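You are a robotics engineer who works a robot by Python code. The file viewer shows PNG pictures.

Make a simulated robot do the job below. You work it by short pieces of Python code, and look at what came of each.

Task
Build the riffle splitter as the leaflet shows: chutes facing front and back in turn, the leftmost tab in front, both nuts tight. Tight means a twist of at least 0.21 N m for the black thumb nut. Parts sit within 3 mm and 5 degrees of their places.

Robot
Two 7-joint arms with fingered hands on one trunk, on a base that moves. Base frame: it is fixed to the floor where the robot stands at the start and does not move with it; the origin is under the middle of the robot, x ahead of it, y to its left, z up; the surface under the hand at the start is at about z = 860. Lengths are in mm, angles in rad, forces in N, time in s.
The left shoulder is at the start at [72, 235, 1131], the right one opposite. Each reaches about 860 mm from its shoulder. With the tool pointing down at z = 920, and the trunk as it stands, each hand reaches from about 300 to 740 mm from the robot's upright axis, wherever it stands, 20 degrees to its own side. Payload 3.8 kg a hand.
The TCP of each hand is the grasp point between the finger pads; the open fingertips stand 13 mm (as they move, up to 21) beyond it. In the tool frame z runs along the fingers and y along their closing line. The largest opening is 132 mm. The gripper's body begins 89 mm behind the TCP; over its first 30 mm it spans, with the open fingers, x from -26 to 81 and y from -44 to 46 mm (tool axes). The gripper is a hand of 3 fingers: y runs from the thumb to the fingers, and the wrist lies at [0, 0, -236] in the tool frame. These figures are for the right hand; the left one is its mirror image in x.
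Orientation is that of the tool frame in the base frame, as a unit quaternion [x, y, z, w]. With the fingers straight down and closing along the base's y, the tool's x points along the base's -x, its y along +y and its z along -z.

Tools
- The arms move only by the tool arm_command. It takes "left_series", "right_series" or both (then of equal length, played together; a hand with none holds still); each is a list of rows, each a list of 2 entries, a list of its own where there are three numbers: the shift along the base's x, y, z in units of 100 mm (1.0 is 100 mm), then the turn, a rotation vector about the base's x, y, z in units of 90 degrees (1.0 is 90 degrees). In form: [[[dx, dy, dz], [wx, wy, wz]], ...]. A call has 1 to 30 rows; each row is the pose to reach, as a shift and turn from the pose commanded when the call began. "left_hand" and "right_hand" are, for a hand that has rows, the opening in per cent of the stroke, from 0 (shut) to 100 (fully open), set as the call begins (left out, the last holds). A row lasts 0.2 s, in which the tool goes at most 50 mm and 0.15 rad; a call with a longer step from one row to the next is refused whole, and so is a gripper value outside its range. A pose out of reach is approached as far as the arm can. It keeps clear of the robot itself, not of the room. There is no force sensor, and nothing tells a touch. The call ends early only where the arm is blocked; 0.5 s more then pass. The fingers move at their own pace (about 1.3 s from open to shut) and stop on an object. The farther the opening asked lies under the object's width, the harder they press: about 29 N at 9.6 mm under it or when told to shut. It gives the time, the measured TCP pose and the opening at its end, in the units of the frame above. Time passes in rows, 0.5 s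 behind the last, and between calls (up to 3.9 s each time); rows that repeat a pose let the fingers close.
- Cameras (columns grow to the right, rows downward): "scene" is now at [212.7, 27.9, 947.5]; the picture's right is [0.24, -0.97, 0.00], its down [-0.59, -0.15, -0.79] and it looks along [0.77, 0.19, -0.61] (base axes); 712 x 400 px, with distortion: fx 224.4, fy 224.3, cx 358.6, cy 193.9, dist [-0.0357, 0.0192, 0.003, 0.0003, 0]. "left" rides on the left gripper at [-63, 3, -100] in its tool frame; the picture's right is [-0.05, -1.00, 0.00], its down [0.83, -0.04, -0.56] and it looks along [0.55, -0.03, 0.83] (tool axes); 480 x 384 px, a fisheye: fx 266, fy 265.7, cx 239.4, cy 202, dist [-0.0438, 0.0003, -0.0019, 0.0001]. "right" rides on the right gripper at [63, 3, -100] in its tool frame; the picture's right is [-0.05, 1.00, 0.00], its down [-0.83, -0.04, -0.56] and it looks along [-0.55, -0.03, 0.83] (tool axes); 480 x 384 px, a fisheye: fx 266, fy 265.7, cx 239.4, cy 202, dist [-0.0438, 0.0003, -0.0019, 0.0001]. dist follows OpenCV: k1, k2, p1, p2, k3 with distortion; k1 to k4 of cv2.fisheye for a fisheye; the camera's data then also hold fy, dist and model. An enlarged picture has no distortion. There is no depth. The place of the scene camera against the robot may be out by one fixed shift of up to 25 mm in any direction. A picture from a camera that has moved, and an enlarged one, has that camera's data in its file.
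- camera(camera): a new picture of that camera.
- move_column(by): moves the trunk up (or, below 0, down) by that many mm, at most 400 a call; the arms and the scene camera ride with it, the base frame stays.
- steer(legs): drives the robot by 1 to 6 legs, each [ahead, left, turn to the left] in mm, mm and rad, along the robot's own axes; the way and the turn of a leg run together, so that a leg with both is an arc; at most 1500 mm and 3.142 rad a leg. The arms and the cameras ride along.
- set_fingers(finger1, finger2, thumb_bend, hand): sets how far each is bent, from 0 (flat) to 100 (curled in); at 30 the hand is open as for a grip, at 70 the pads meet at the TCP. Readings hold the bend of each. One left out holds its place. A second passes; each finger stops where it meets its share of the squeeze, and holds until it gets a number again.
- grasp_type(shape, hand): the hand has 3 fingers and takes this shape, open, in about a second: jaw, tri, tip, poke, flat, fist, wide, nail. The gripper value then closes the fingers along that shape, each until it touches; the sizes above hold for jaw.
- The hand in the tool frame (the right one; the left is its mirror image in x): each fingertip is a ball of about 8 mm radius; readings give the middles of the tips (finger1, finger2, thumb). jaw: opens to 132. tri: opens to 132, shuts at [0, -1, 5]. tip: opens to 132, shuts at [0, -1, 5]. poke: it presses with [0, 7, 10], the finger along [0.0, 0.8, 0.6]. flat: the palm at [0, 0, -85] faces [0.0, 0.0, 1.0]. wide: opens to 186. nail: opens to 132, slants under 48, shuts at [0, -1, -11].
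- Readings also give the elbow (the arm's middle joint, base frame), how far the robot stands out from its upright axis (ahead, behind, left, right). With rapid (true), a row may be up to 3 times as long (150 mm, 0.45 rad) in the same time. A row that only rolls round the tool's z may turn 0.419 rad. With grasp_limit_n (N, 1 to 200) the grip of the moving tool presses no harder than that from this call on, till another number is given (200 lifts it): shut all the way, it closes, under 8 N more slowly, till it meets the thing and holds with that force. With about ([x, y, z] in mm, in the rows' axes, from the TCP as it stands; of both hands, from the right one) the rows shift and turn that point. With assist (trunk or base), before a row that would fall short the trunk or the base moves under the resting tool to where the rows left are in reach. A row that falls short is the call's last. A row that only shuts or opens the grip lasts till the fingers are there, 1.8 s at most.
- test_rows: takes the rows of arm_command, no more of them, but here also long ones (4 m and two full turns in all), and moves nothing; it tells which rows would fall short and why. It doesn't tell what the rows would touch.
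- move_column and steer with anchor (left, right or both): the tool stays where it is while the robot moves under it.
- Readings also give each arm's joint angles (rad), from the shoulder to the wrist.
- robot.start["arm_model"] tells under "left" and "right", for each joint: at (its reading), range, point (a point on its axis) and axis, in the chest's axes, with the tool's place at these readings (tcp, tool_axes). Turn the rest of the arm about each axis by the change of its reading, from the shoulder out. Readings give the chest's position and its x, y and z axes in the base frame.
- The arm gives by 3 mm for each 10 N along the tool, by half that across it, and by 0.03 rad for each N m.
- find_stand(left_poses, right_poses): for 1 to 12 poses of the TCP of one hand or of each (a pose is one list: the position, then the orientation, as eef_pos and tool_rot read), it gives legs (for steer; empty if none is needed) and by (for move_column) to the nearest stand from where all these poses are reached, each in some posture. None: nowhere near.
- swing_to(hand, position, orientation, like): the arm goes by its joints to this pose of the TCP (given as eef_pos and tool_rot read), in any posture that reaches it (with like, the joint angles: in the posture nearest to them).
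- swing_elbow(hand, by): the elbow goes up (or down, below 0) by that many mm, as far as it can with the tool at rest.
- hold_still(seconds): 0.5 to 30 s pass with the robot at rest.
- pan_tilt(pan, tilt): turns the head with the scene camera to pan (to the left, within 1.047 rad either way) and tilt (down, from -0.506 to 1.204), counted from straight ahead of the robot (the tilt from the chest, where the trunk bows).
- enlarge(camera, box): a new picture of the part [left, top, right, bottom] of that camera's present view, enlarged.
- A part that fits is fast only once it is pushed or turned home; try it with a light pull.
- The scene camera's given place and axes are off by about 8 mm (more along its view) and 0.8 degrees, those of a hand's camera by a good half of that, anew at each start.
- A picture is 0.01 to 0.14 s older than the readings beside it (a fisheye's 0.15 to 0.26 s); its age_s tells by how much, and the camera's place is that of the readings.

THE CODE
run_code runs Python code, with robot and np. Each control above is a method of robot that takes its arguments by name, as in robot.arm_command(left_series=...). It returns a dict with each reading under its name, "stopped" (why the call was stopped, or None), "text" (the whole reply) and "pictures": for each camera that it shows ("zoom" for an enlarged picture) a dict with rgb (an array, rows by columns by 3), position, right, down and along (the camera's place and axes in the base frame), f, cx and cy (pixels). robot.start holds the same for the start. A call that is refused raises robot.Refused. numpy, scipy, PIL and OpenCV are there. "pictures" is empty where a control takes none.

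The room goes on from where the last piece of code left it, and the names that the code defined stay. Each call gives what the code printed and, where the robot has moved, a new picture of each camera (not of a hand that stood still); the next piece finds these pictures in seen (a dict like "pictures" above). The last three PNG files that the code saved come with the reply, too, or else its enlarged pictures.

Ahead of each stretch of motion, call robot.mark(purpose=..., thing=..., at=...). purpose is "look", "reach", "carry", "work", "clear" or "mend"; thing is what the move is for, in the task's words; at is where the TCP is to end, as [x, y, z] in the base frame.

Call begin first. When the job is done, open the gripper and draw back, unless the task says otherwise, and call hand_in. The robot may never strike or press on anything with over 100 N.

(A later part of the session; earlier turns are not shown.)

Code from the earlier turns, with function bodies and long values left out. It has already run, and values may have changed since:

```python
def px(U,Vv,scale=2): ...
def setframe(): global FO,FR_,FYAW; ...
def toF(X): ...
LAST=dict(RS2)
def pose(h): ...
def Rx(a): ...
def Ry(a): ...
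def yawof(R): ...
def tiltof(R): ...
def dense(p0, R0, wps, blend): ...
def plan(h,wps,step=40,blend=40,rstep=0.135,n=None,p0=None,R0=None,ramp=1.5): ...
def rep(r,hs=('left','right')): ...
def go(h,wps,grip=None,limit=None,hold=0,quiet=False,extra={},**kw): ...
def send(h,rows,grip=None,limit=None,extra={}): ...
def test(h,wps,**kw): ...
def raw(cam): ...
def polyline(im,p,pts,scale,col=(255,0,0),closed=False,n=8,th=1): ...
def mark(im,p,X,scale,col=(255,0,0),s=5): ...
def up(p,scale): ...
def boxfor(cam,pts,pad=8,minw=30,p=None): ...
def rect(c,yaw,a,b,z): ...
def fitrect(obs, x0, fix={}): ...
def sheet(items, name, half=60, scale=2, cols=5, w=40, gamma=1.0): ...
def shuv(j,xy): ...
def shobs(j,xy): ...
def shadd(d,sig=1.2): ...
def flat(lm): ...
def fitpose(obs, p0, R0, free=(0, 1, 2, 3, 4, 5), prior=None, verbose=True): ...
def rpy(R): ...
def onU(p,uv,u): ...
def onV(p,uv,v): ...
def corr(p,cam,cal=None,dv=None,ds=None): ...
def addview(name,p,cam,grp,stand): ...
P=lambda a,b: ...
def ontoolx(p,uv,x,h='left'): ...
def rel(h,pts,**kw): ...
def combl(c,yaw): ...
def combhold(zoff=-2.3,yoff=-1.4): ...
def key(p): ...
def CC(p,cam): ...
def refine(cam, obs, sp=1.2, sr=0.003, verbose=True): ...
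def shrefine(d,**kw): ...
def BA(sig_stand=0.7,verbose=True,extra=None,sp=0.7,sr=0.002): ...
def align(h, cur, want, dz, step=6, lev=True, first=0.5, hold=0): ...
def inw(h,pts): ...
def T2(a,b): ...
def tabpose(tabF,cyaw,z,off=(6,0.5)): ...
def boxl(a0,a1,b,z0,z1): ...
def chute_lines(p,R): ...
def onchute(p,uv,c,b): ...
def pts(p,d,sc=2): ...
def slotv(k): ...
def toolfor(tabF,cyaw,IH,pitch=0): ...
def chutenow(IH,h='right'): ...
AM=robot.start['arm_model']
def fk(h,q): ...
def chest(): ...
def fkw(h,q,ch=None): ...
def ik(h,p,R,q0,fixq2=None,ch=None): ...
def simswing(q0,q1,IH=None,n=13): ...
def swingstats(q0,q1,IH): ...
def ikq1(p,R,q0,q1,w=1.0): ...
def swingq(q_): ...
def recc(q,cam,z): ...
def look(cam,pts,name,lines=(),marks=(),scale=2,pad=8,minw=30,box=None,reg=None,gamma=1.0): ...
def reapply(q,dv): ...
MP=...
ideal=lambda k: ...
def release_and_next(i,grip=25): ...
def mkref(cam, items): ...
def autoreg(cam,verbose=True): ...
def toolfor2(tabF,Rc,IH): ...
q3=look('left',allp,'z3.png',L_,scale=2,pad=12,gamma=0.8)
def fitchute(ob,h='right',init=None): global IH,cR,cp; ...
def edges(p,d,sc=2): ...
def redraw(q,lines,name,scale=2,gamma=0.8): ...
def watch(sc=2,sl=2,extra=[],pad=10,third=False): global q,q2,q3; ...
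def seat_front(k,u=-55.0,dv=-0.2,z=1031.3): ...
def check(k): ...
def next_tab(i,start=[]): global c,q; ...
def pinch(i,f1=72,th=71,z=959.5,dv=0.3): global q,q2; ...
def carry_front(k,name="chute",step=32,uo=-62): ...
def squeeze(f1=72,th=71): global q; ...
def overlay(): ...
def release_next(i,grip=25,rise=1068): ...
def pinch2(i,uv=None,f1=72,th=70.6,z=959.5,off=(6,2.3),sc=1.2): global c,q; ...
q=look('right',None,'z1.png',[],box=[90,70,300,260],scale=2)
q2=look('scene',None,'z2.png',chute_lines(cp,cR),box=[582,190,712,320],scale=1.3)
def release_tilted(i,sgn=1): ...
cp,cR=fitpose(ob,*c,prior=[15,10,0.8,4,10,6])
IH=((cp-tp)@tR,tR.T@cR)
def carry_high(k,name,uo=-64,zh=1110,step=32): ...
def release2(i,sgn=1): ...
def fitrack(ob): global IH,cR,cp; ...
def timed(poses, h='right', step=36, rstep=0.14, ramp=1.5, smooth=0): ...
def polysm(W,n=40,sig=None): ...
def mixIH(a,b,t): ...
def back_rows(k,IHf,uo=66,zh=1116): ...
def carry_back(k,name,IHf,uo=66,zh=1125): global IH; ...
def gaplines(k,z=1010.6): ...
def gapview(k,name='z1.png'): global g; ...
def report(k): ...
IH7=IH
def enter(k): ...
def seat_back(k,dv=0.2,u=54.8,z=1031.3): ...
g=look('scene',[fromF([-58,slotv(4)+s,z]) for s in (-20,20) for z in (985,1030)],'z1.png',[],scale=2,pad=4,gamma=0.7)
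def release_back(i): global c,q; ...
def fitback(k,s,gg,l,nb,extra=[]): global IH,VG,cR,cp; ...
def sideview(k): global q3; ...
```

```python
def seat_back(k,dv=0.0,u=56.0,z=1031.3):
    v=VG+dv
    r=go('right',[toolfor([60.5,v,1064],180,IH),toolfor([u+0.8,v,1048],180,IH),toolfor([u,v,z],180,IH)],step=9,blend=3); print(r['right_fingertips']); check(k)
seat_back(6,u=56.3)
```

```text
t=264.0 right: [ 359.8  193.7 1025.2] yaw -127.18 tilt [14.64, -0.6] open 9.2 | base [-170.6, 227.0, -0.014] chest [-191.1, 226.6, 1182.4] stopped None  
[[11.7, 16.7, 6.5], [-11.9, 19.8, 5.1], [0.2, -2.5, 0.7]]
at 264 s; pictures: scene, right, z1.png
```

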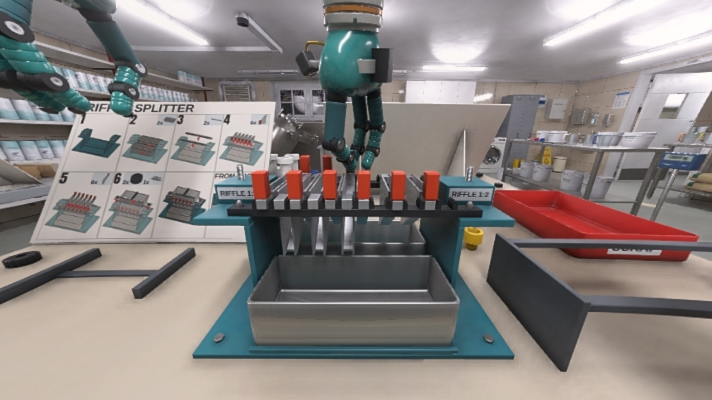

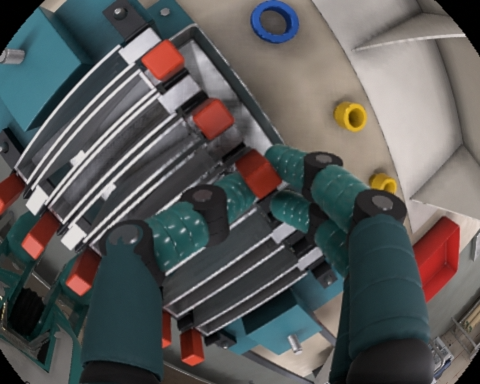

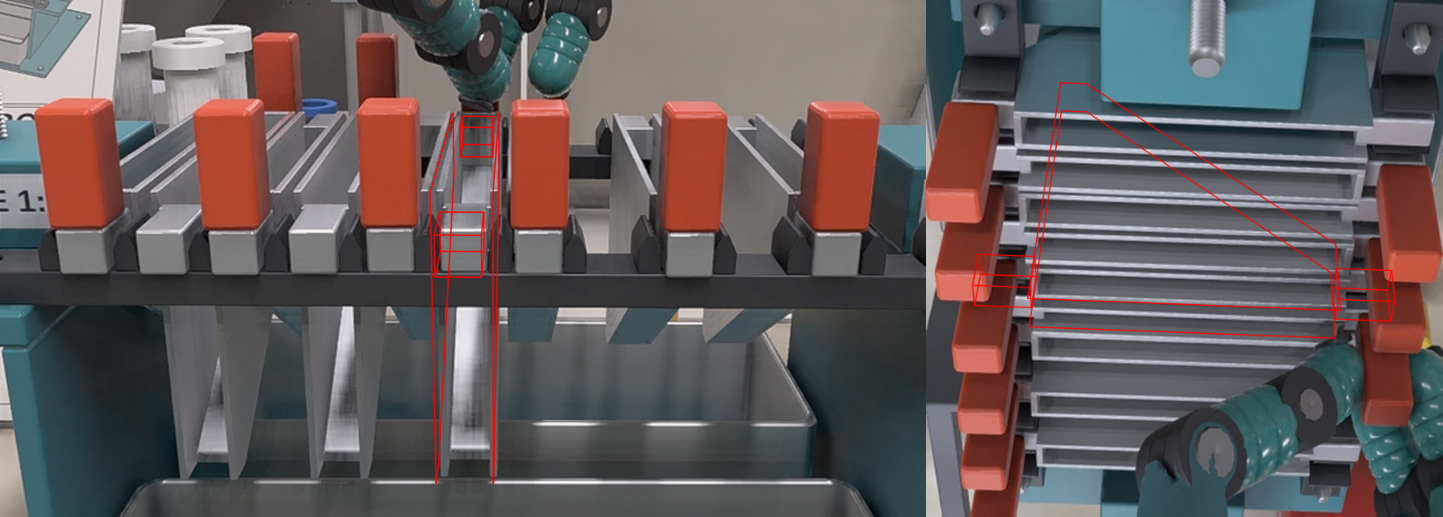

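```python
IH9=IH
release_back(9); check(6)
```

```text
[[11.7, 23.9, 8.3], [-11.9, 19.8, 5.1], [0.4, -6.4, 2.9]]
t=266.2 right: [ 355.3  193.6 1050.3] yaw -127.18 tilt [14.74, -0.55] open 20.3 | base [-170.7, 227.0, -0.014] chest [-191.0, 226.5, 1182.0] stopped None  
F [  39.9    3.8 1050.3]
t=271.4 right: [ 169.9 -290.1  982.7] yaw 56.05 tilt [0.15, 0.21] open 24.5 | base [-170.6, 227.0, -0.014] chest [-189.5, 226.1, 1182.9] stopped None
at 271 s; pictures: scene, right, z2.png, z1.png
```

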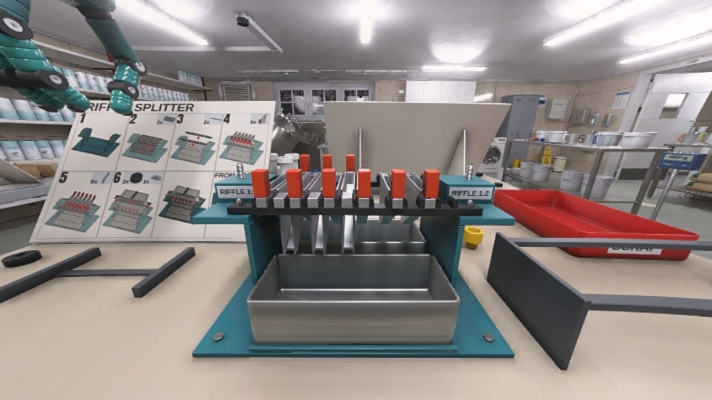

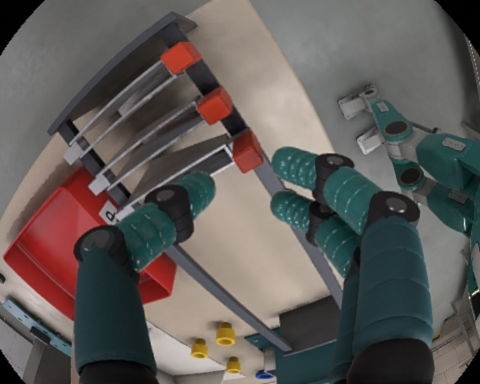

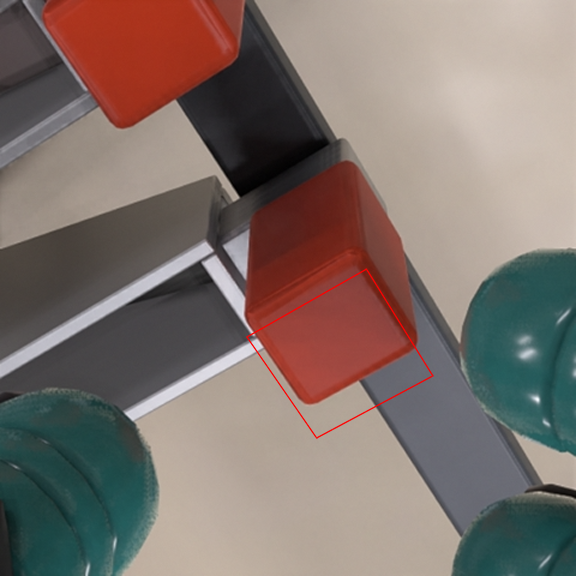

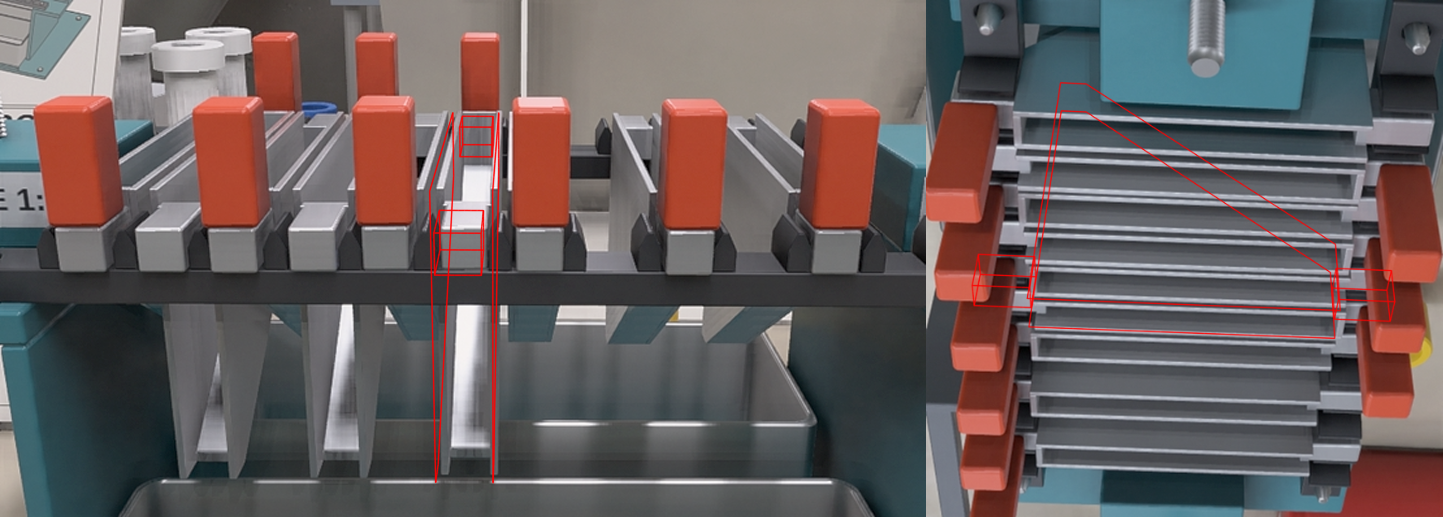

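```python
r=pinch2(9,(332,329),th=71,z=960.8,off=(6,0.5))
```

```text
tab seen at [-105.4 -501.9] listed [-104.7 -499.2]
t=272.4 right: [ 167.6 -290.4  962.4] yaw 56.31 tilt [0.05, -0.1] open 24.5 | base [-170.6, 227.0, -0.014] chest [-189.5, 226.1, 1182.9] stopped None  
t=273.5 right: [ 167.4 -290.7  962.7] yaw 56.31 tilt [0.05, -0.1] open 9.4 | base [-170.6, 227.0, -0.014] chest [-189.4, 226.1, 1182.9] stopped None  
[[11.9, 14.4, 7.6], [-11.9, 19.8, 5.1], [0.2, -5.7, 3.9]] [65.0, 62.0, 70.0] tips apart 23.5
at 274 s; pictures: scene, right, z1.png
```

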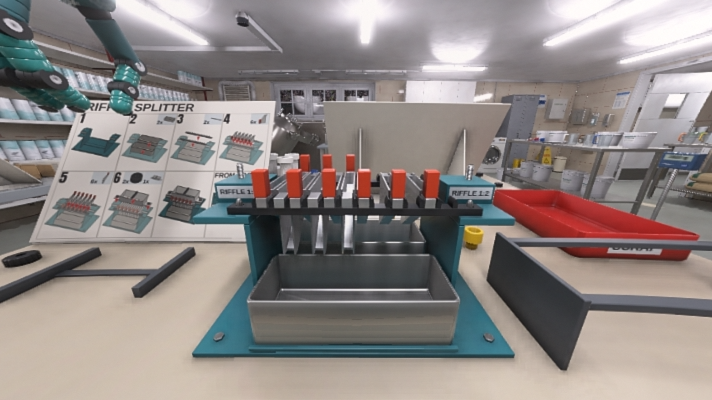

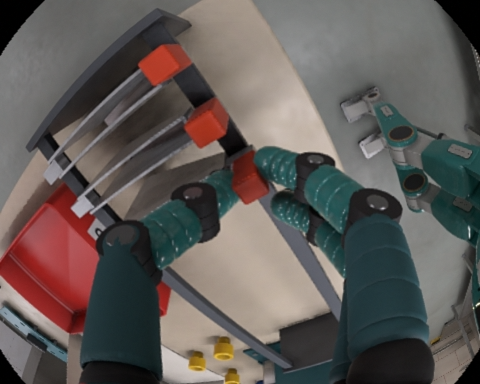

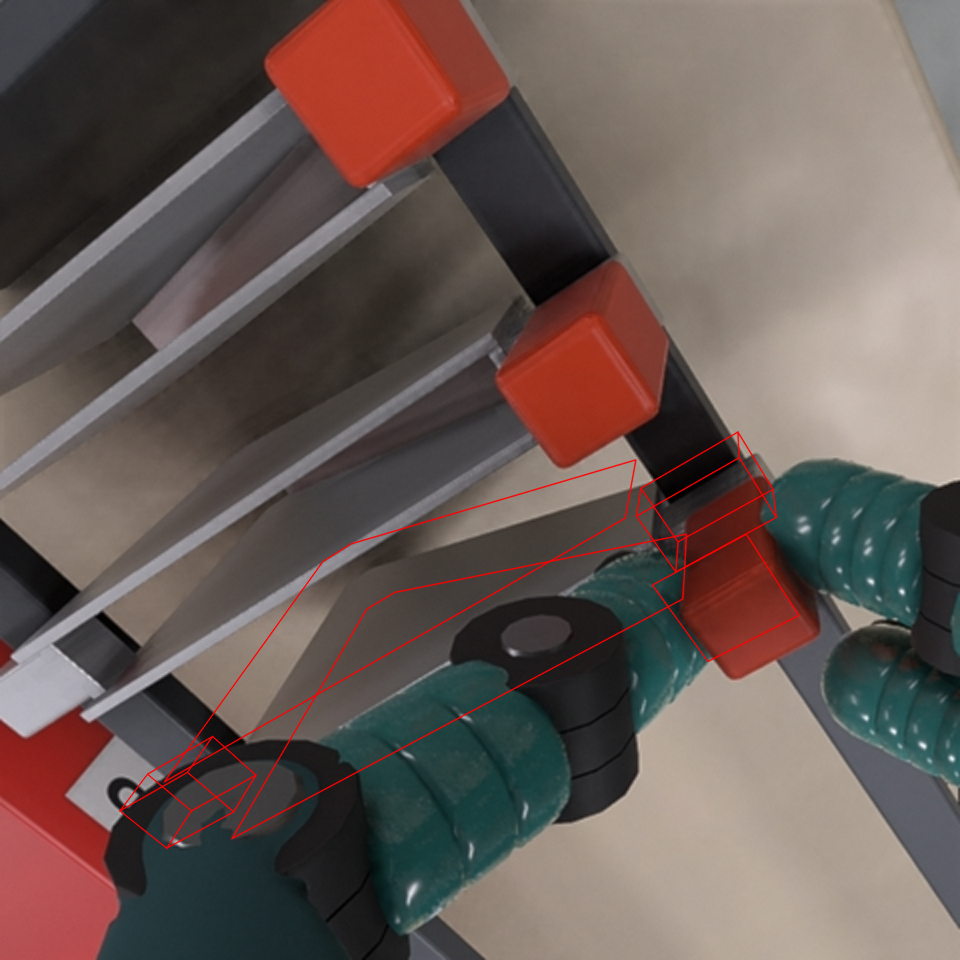

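```python
fitrack(pts(q,{'tNR':(777,544),'tNL':(824,632),'tFL':(733,683),'tFR':(679,598),'pbR':(654,484),'dnR':(378,566),'dR':(347,587)}))
print(AM['right']['range'])
t=robot.test_rows(right_series=back_rows(8,IH7,66,1122))['text']; print(t[:300])
if t.startswith('every row'): carry_back(8,"chute 10 (tab at the back)",IH7,uo=66,zh=1122); gapview(8)
```

```text
res [-0.7 -0.6  0.2  0.   0.7  0.2 -0.5 -0.   0.5  0.7 -0.5 -0.5  0.3  0.2 -0.1  0.4  0.   0.6 -0.1  0.3]
tab [-106.9 -498.4  965.3] rpy [1.37, -0.35, 1.0] in hand [ 4.4  2.5 -2.6]
[[-1.15192, 2.96706], [-0.40143, 2.56563], [-2.56563, 2.56563], [0.03491, 2.51327], [-2.86234, 2.86234], [-2.00713, 2.00713], [-3.00197, 3.00197]]
every row is in reach
right fingertips at the last pose, as now bent (base frame): [[389.0, 166.0, 1110.0], [378.0, 143.0, 1111.0], [364.0, 168.0, 1108.0]]
t=279.3 right: [ 367.9  164.4 1114.3] yaw -125.94 tilt [11.19, -2.61] open 9.3 | base [-170.6, 227.0, -0.014] chest [-190.8, 226.4, 1183.2] stopped None  
27 [[11.7, 16.6, 7.0], [-11.9, 19.8, 5.1], [0.5, -4.1, 3.0]] [2.372, 0.6, -2.117, 1.306, 2.299, -1.175, 1.464]
at 279 s; pictures: scene, right, z2.png, z3.png, z1.png
```

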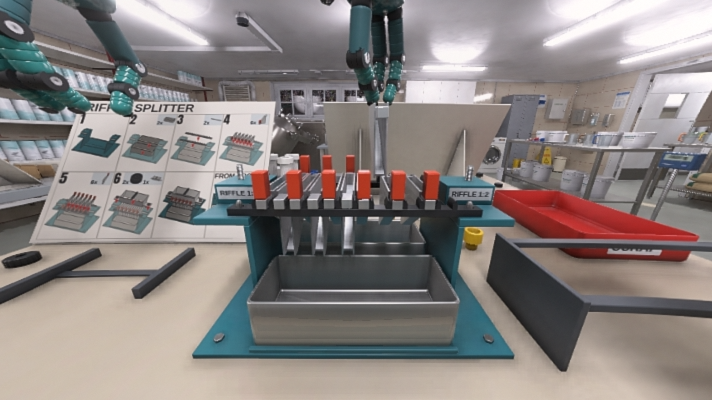

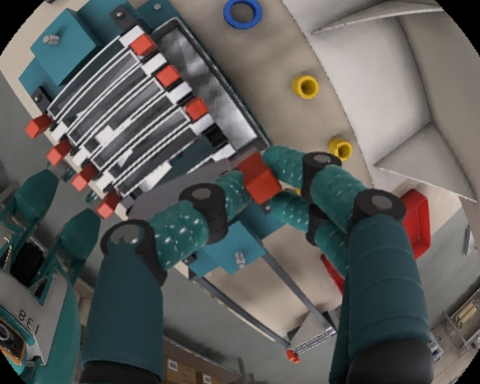

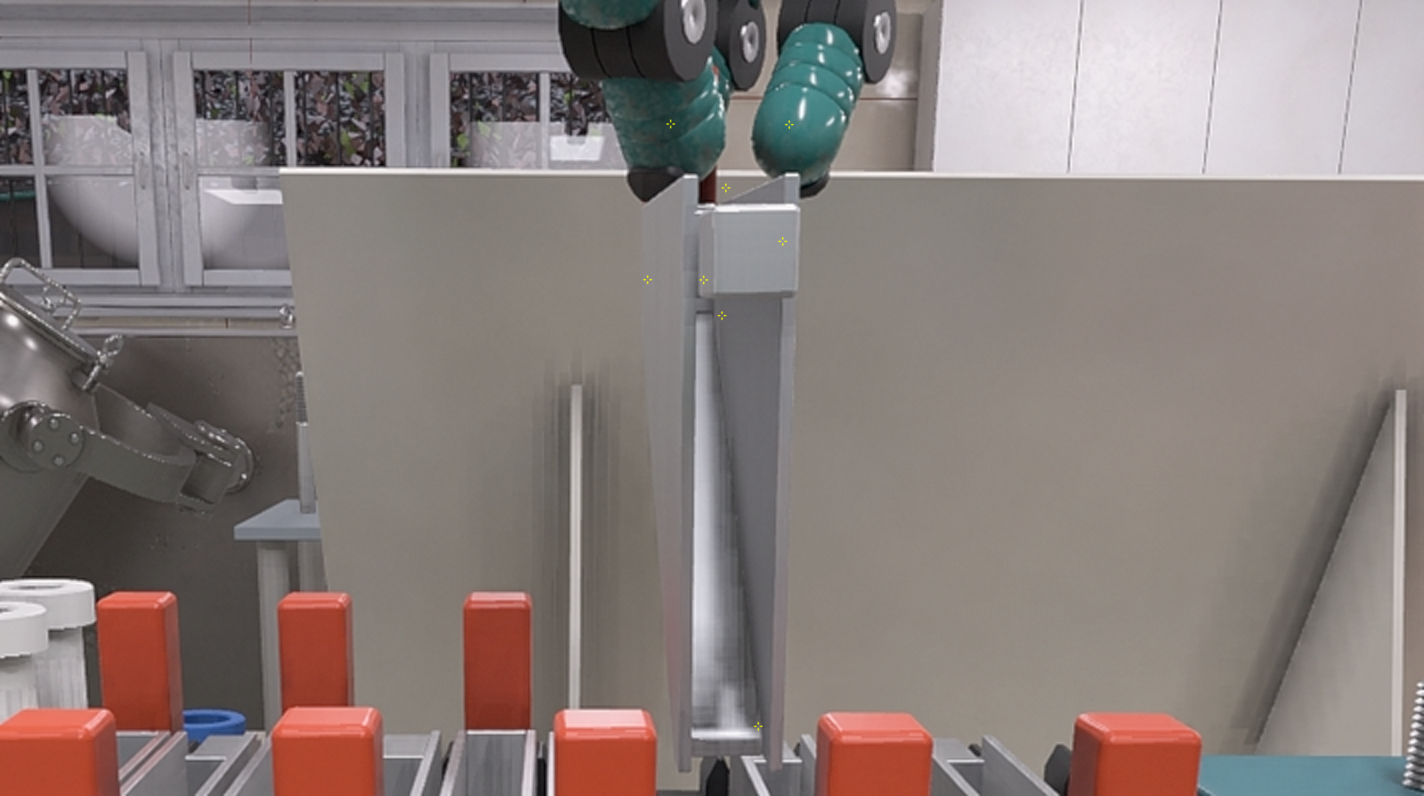

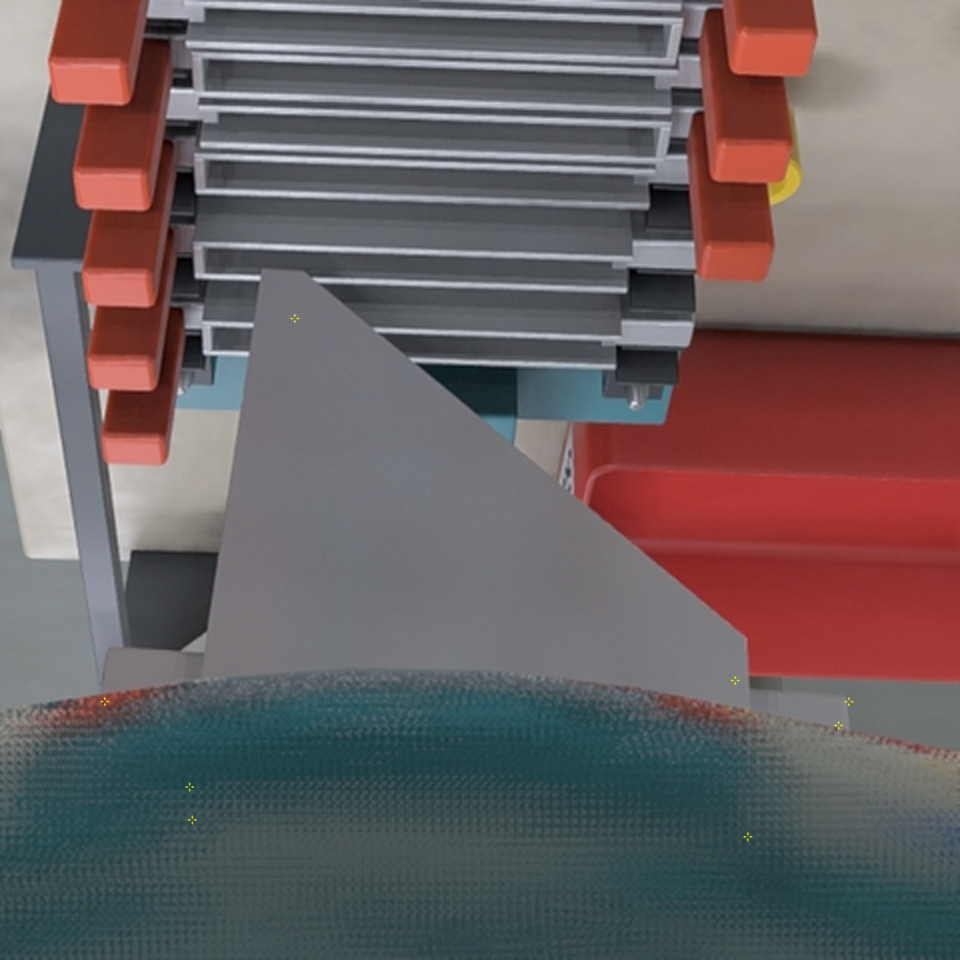

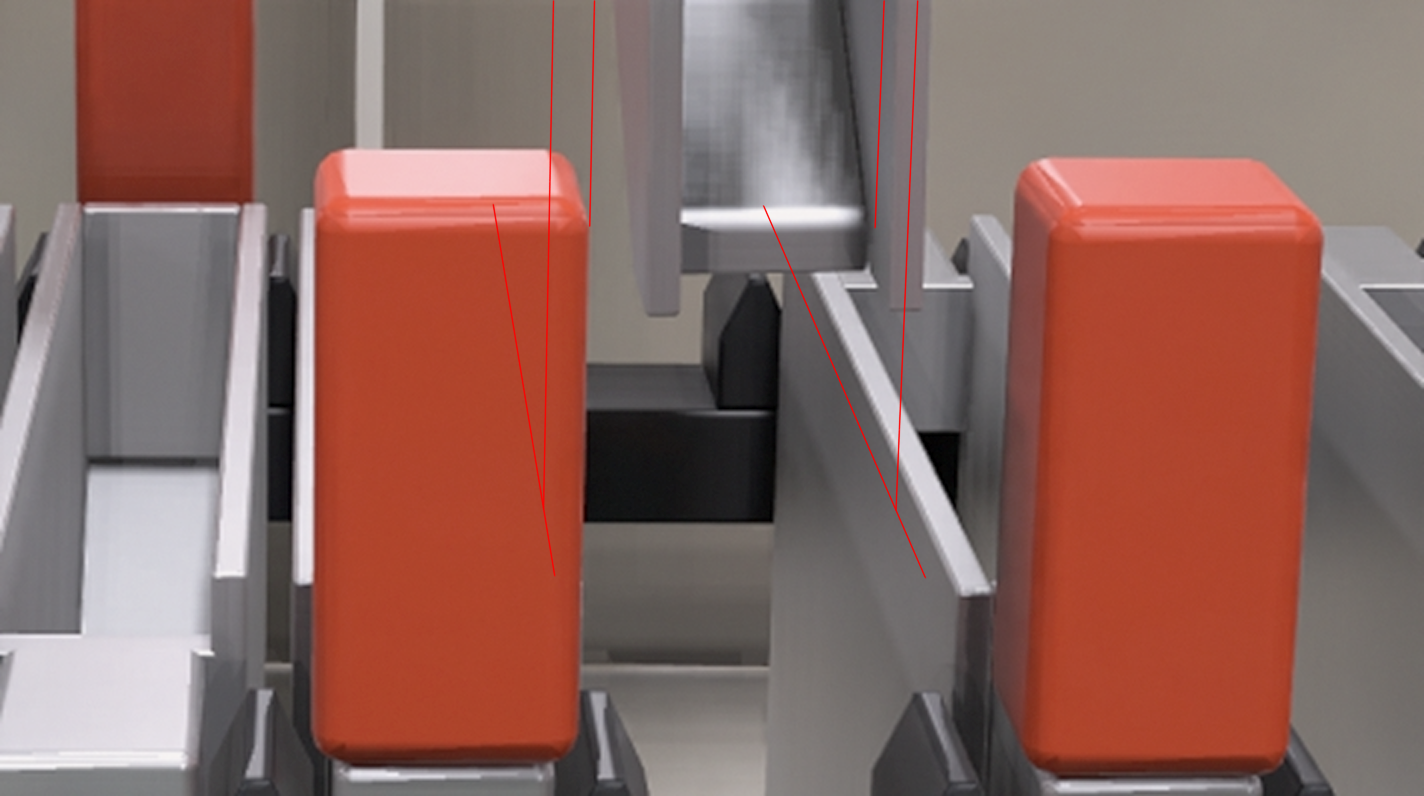

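```python
fitback(8,{'flTR':(714,207),'flTL':(800,207),'flBR':(714,295),'flBL':(797,295),'pfR':(683,175),'pfL':(799,174),'dR':(679,771),'dL':(781,769),'pnR':(642,204)},{'dR':(647,315),'dL':(920,309)},
 {'dR':(262,270),'dnR':(304,271),'pbR':(747,638),'flBR':(110,647),'nlBR':(846,696)},[(7,-1,(584,583)),(9,1,(959,596))],edges(q2,[(('iTL','iBL'),[(714,305)])]))
```

```text
res [-0.4 -0.2 -0.4 -0.5 -0.4 -0.  -0.2 -0.5 -0.6 -0.5 -0.5 -0.7  0.  -0.   0.3 -0.4 -0.7 -0.4 -0.1 -0.1  0.2 -0.4  1.4  0.9  0.9  1.2  0.6  0.1  0.9 -0.2  0.3
  0.4 -0.5]
tab [  65.4  -23.5 1120.2] rpy [1.22, 2.26, -179.22] in hand [ 6.2  9.5 -3.7]
slot -23.5 {'deep': [-29.5, -26.6, 1020.4], 'far top': [-32.3, -25.1, 1095.3], 'near': [56.1, -24.3, 1078.5]}
dv 0.24 neighbours off [-1.4 -1.7] gap middle -25.06
at 279 s; pictures: none, as the robot has not moved
```

```python
def enter(k,z1=1115):
    r=go('right',[toolfor([63.5,VG,z1],180,IH),toolfor([63,VG,1095],180,IH)],step=7,rstep=0.025,blend=1); print(r['right_fingertips']); gapview(k); sideview(k)
enter(8)
```

```text
t=280.8 right: [ 365.7  164.4 1088.4] yaw -126.61 tilt [8.79, -1.21] open 9.3 | base [-170.6, 227.0, -0.014] chest [-190.9, 226.5, 1183.2] stopped None  
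[[11.7, 16.6, 7.0], [-11.9, 19.8, 5.1], [0.5, -4.1, 3.0]]
predicted tab [  63.5  -23.7 1093.8] [-0.1, -0.28, -179.82]
at 281 s; pictures: scene, right, z1.png, z3.png
```

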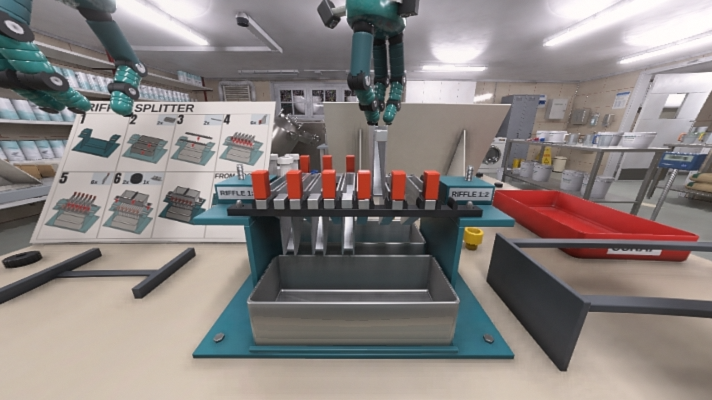

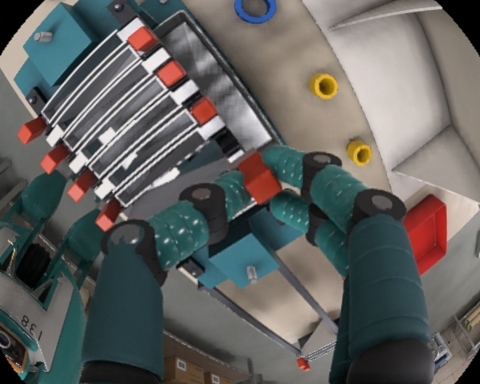

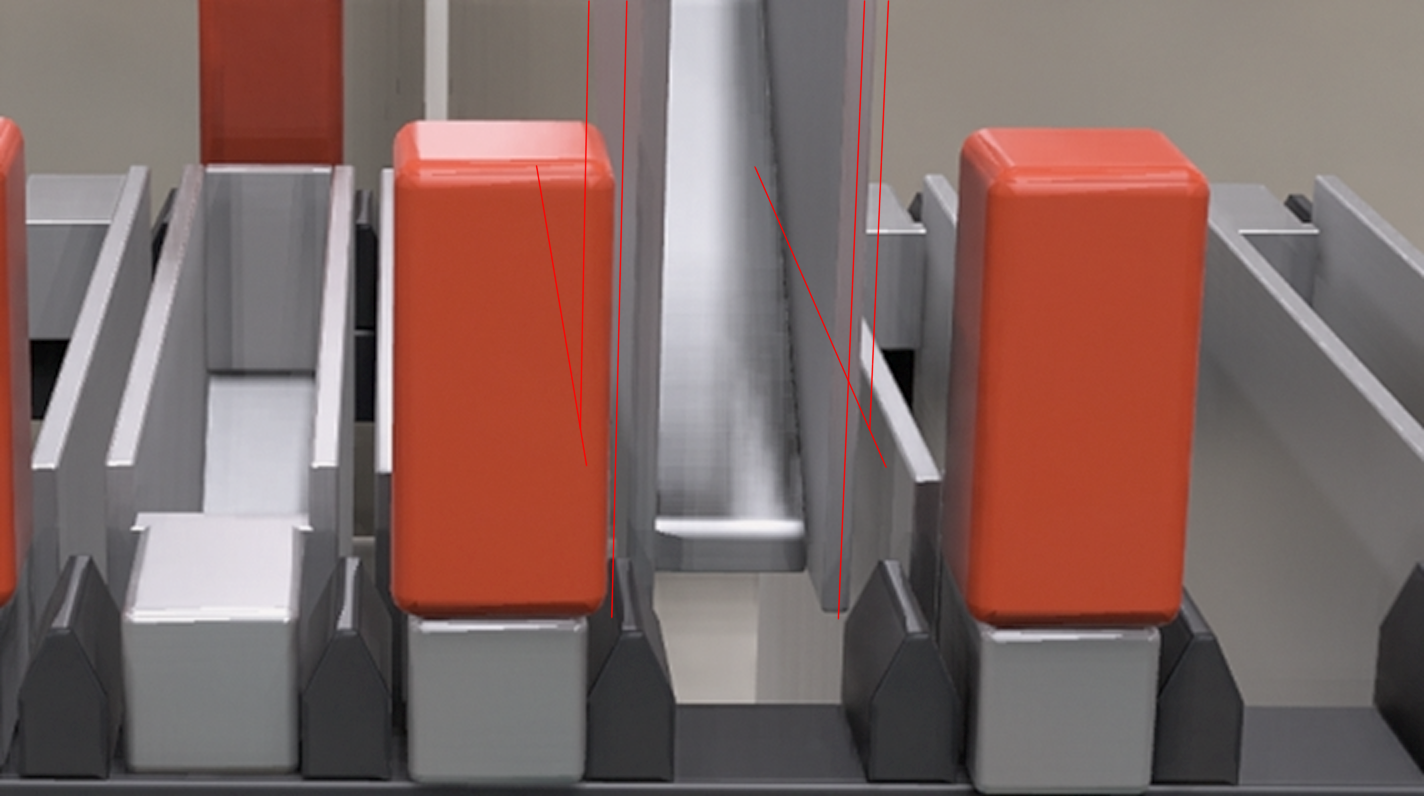

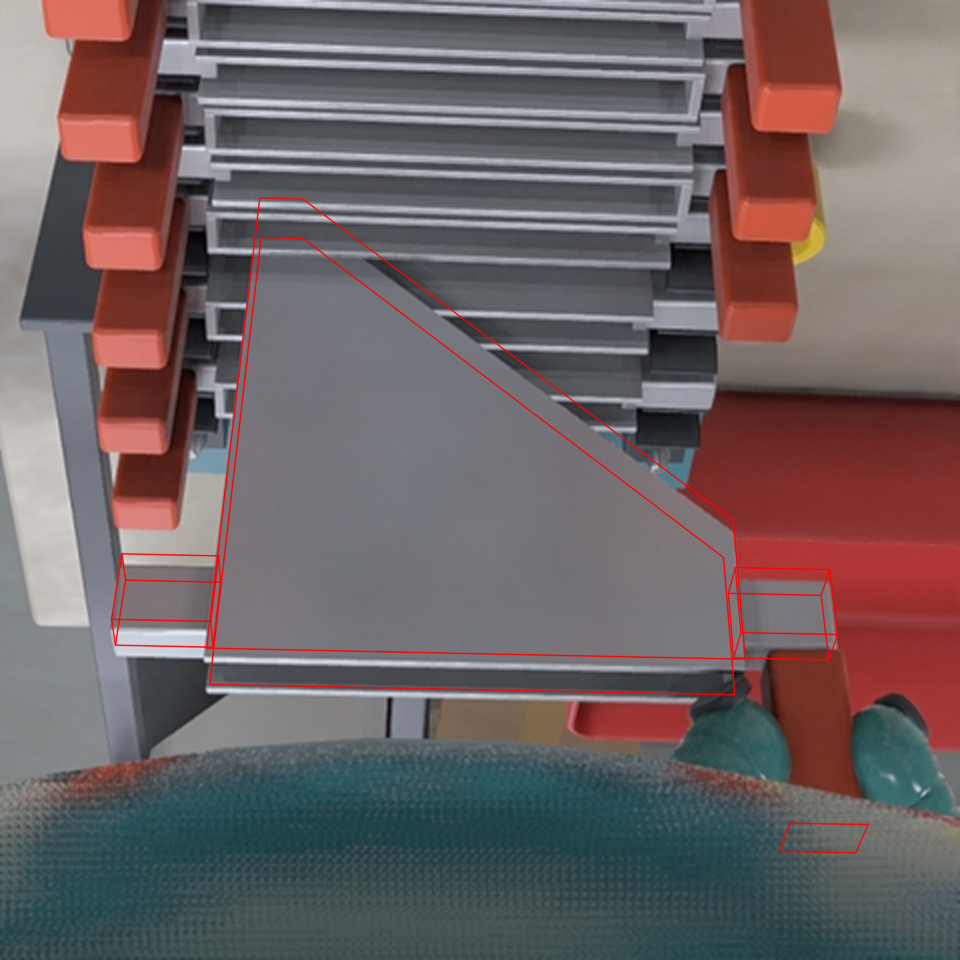

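```python
seat_back(8,dv=0.7,u=56.0,z=1030.6)
```

```text
t=282.9 right: [ 358.3  164.5 1025.2] yaw -126.97 tilt [9.39, -1.18] open 9.3 | base [-170.6, 227.0, -0.014] chest [-190.4, 226.7, 1182.8] stopped None  
[[11.7, 16.6, 7.0], [-11.9, 19.8, 5.1], [0.5, -4.1, 3.0]]
at 283 s; pictures: scene, right, z1.png
```

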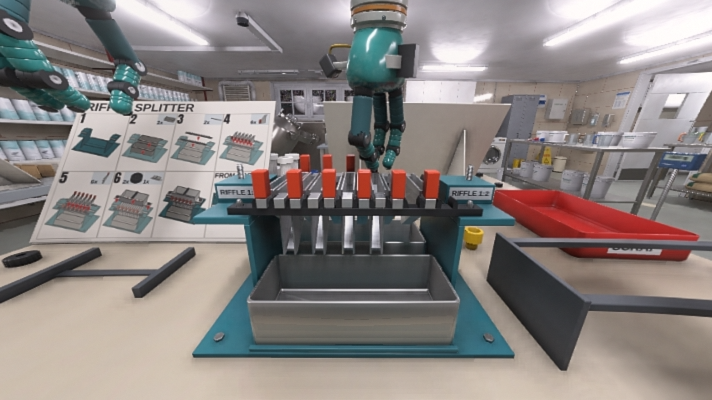

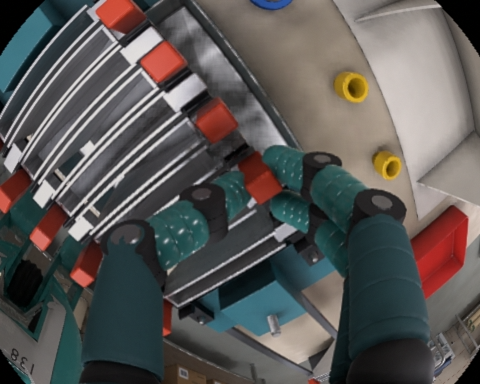

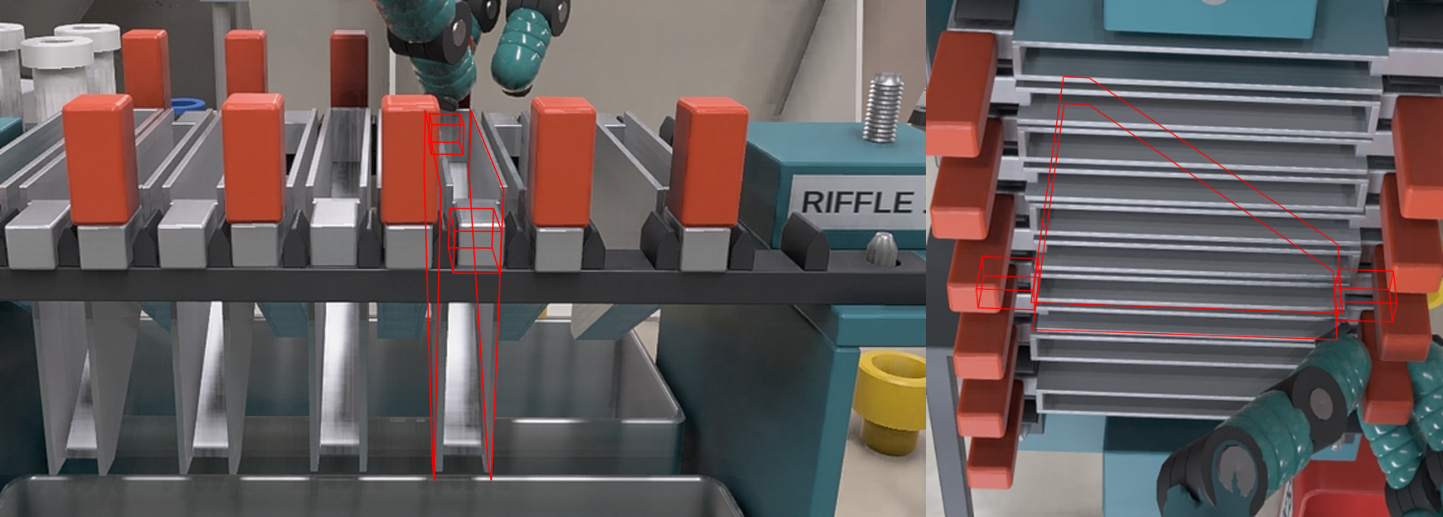

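```python
IH10=IH
release_back(10); check(8)
```

```text
[[11.9, 25.2, 6.6], [-11.9, 19.8, 5.1], [0.2, -3.9, 4.8]]
t=289.8 right: [ 168.5 -322.5  981. ] yaw 56.46 tilt [-0.12, 0.46] open 24.9 | base [-170.6, 227.0, -0.014] chest [-193.3, 225.8, 1185.2] stopped None
at 290 s; pictures: scene, right, z2.png, z1.png
```

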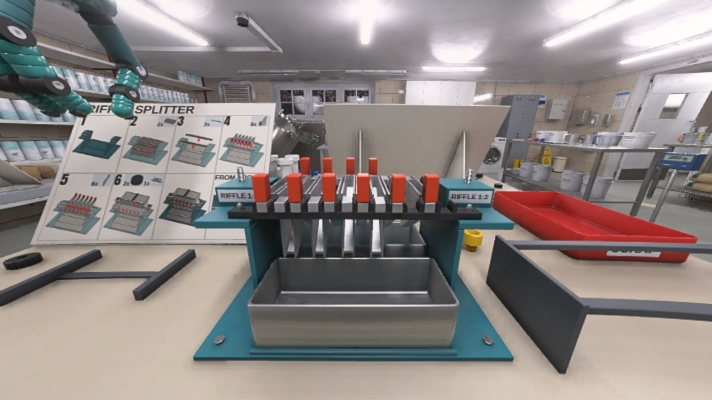

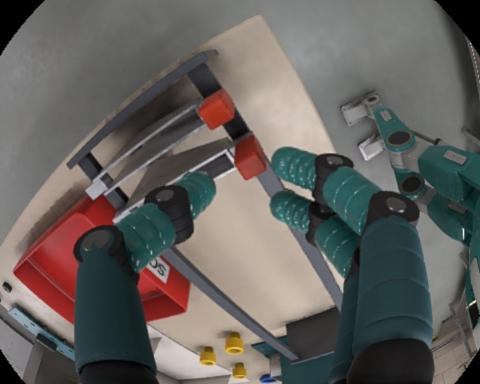

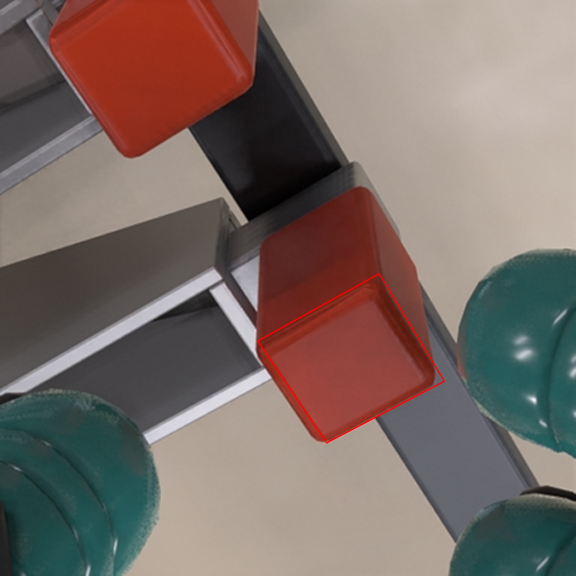

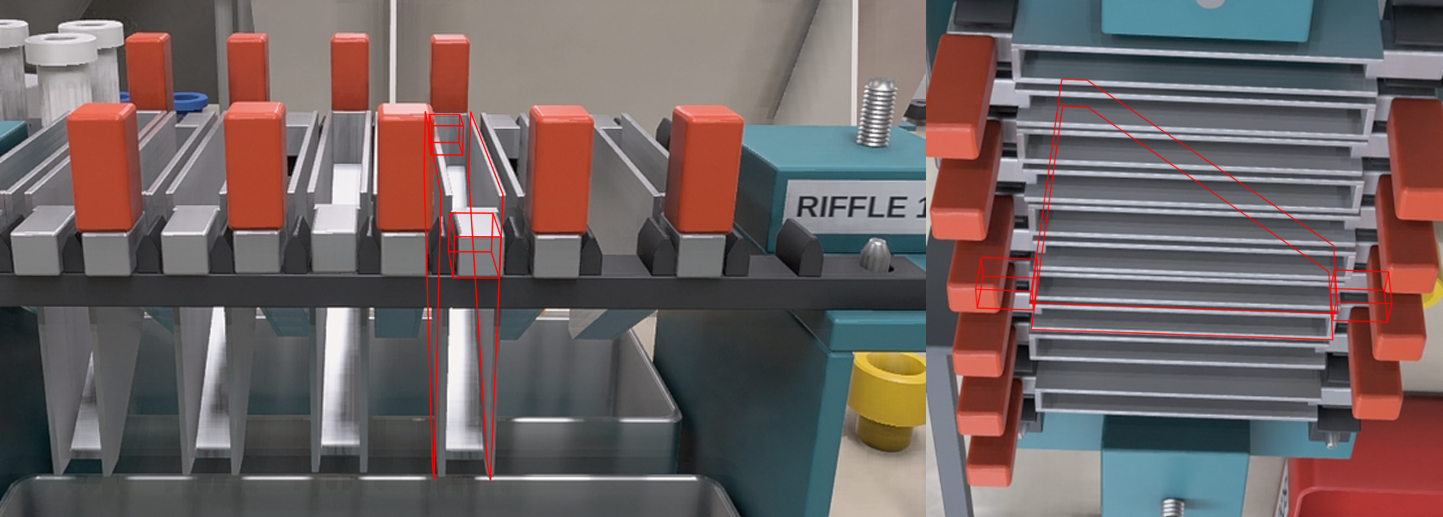

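```python
r=pinch2(10,(348,362),th=71,z=961.3,off=(6,0.5))
```

```text
tab seen at [-104.4 -530.1] listed [-104.7 -530. ]
t=291.5 right: [ 163.7 -318.7  962.4] yaw 55.95 tilt [0.15, -0.05] open 24.9 | base [-170.6, 227.0, -0.014] chest [-193.3, 225.7, 1185.2] stopped None  
t=292.8 right: [ 165.3 -319.5  962.5] yaw 55.95 tilt [0.15, -0.05] open 9.8 | base [-170.6, 227.0, -0.014] chest [-193.5, 225.7, 1185.2] stopped None  
[[11.6, 16.9, 7.1], [-11.9, 19.8, 5.1], [-0.3, -5.5, 2.1]] [64.0, 63.0, 72.0] tips apart 25.9
at 293 s; pictures: scene, right, left, z1.png
```

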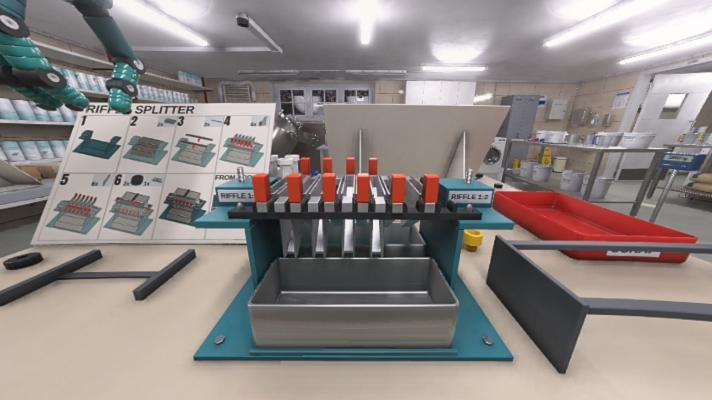

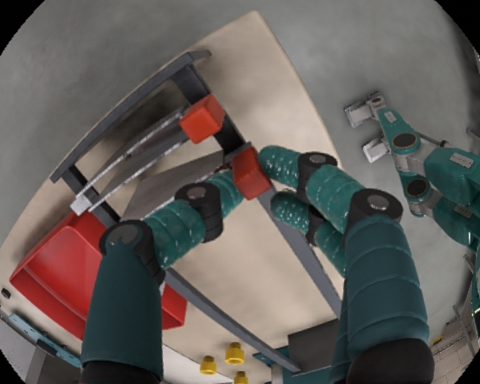

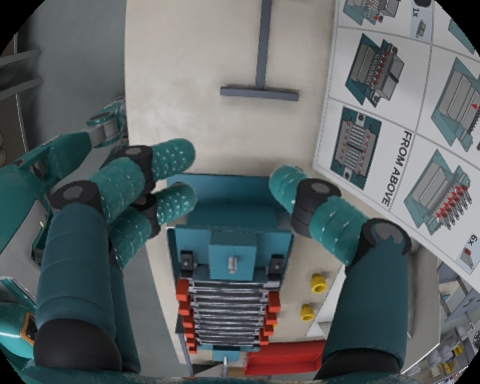

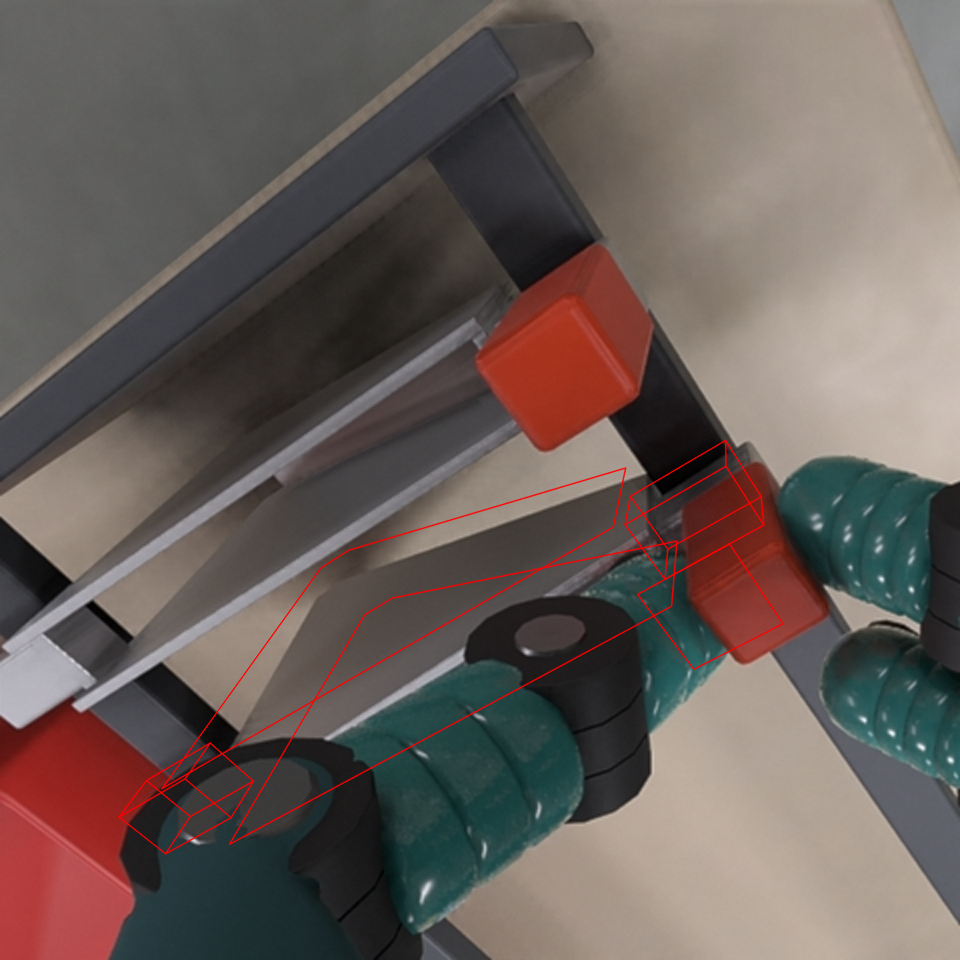

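```python
print(LAST['left_eef_pos'])
fitrack(pts(q,{'tNR':(785,526),'tNL':(834,615),'tFL':(742,667),'tFR':(687,583),'pbR':(645,474),'dnR':(347,579),'dR':(316,599)}))
t=robot.test_rows(right_series=back_rows(10,IH9,66,1122))['text']; print(t[:300])
if t.startswith('every row'): carry_back(10,"chute 11 (tab at the back)",IH9,uo=66,zh=1122); gapview(10)
```

```text
[335.1, 469.4, 1104.5]
res [-0.5 -0.5  0.4 -0.1  0.5  0.1 -0.3  0.  -0.1  0.5 -0.1 -0.3  0.1  0.1 -0.4  0.2  0.1  0.1 -0.7  0.1]
tab [-110.  -528.2  965.4] rpy [0.63, -4.19, 0.37] in hand [ 6.9  5.2 -2.9]
every row is in reach
right fingertips at the last pose, as now bent (base frame): [[386.0, 130.0, 1111.0], [373.0, 109.0, 1111.0], [360.0, 134.0, 1111.0]]
t=299.3 right: [ 363.3  130.  1112.6] yaw -127.03 tilt [15.38, -0.33] open 9.3 | base [-170.6, 227.0, -0.014] chest [-190.3, 225.1, 1182.8] stopped None  
27 [[11.6, 16.9, 7.1], [-11.9, 19.8, 5.1], [-0.4, -2.6, 1.2]] [2.37, 0.754, -2.098, 1.489, 2.164, -1.07, 1.552]
at 299 s; pictures: scene, right, z2.png, z3.png, z1.png
```

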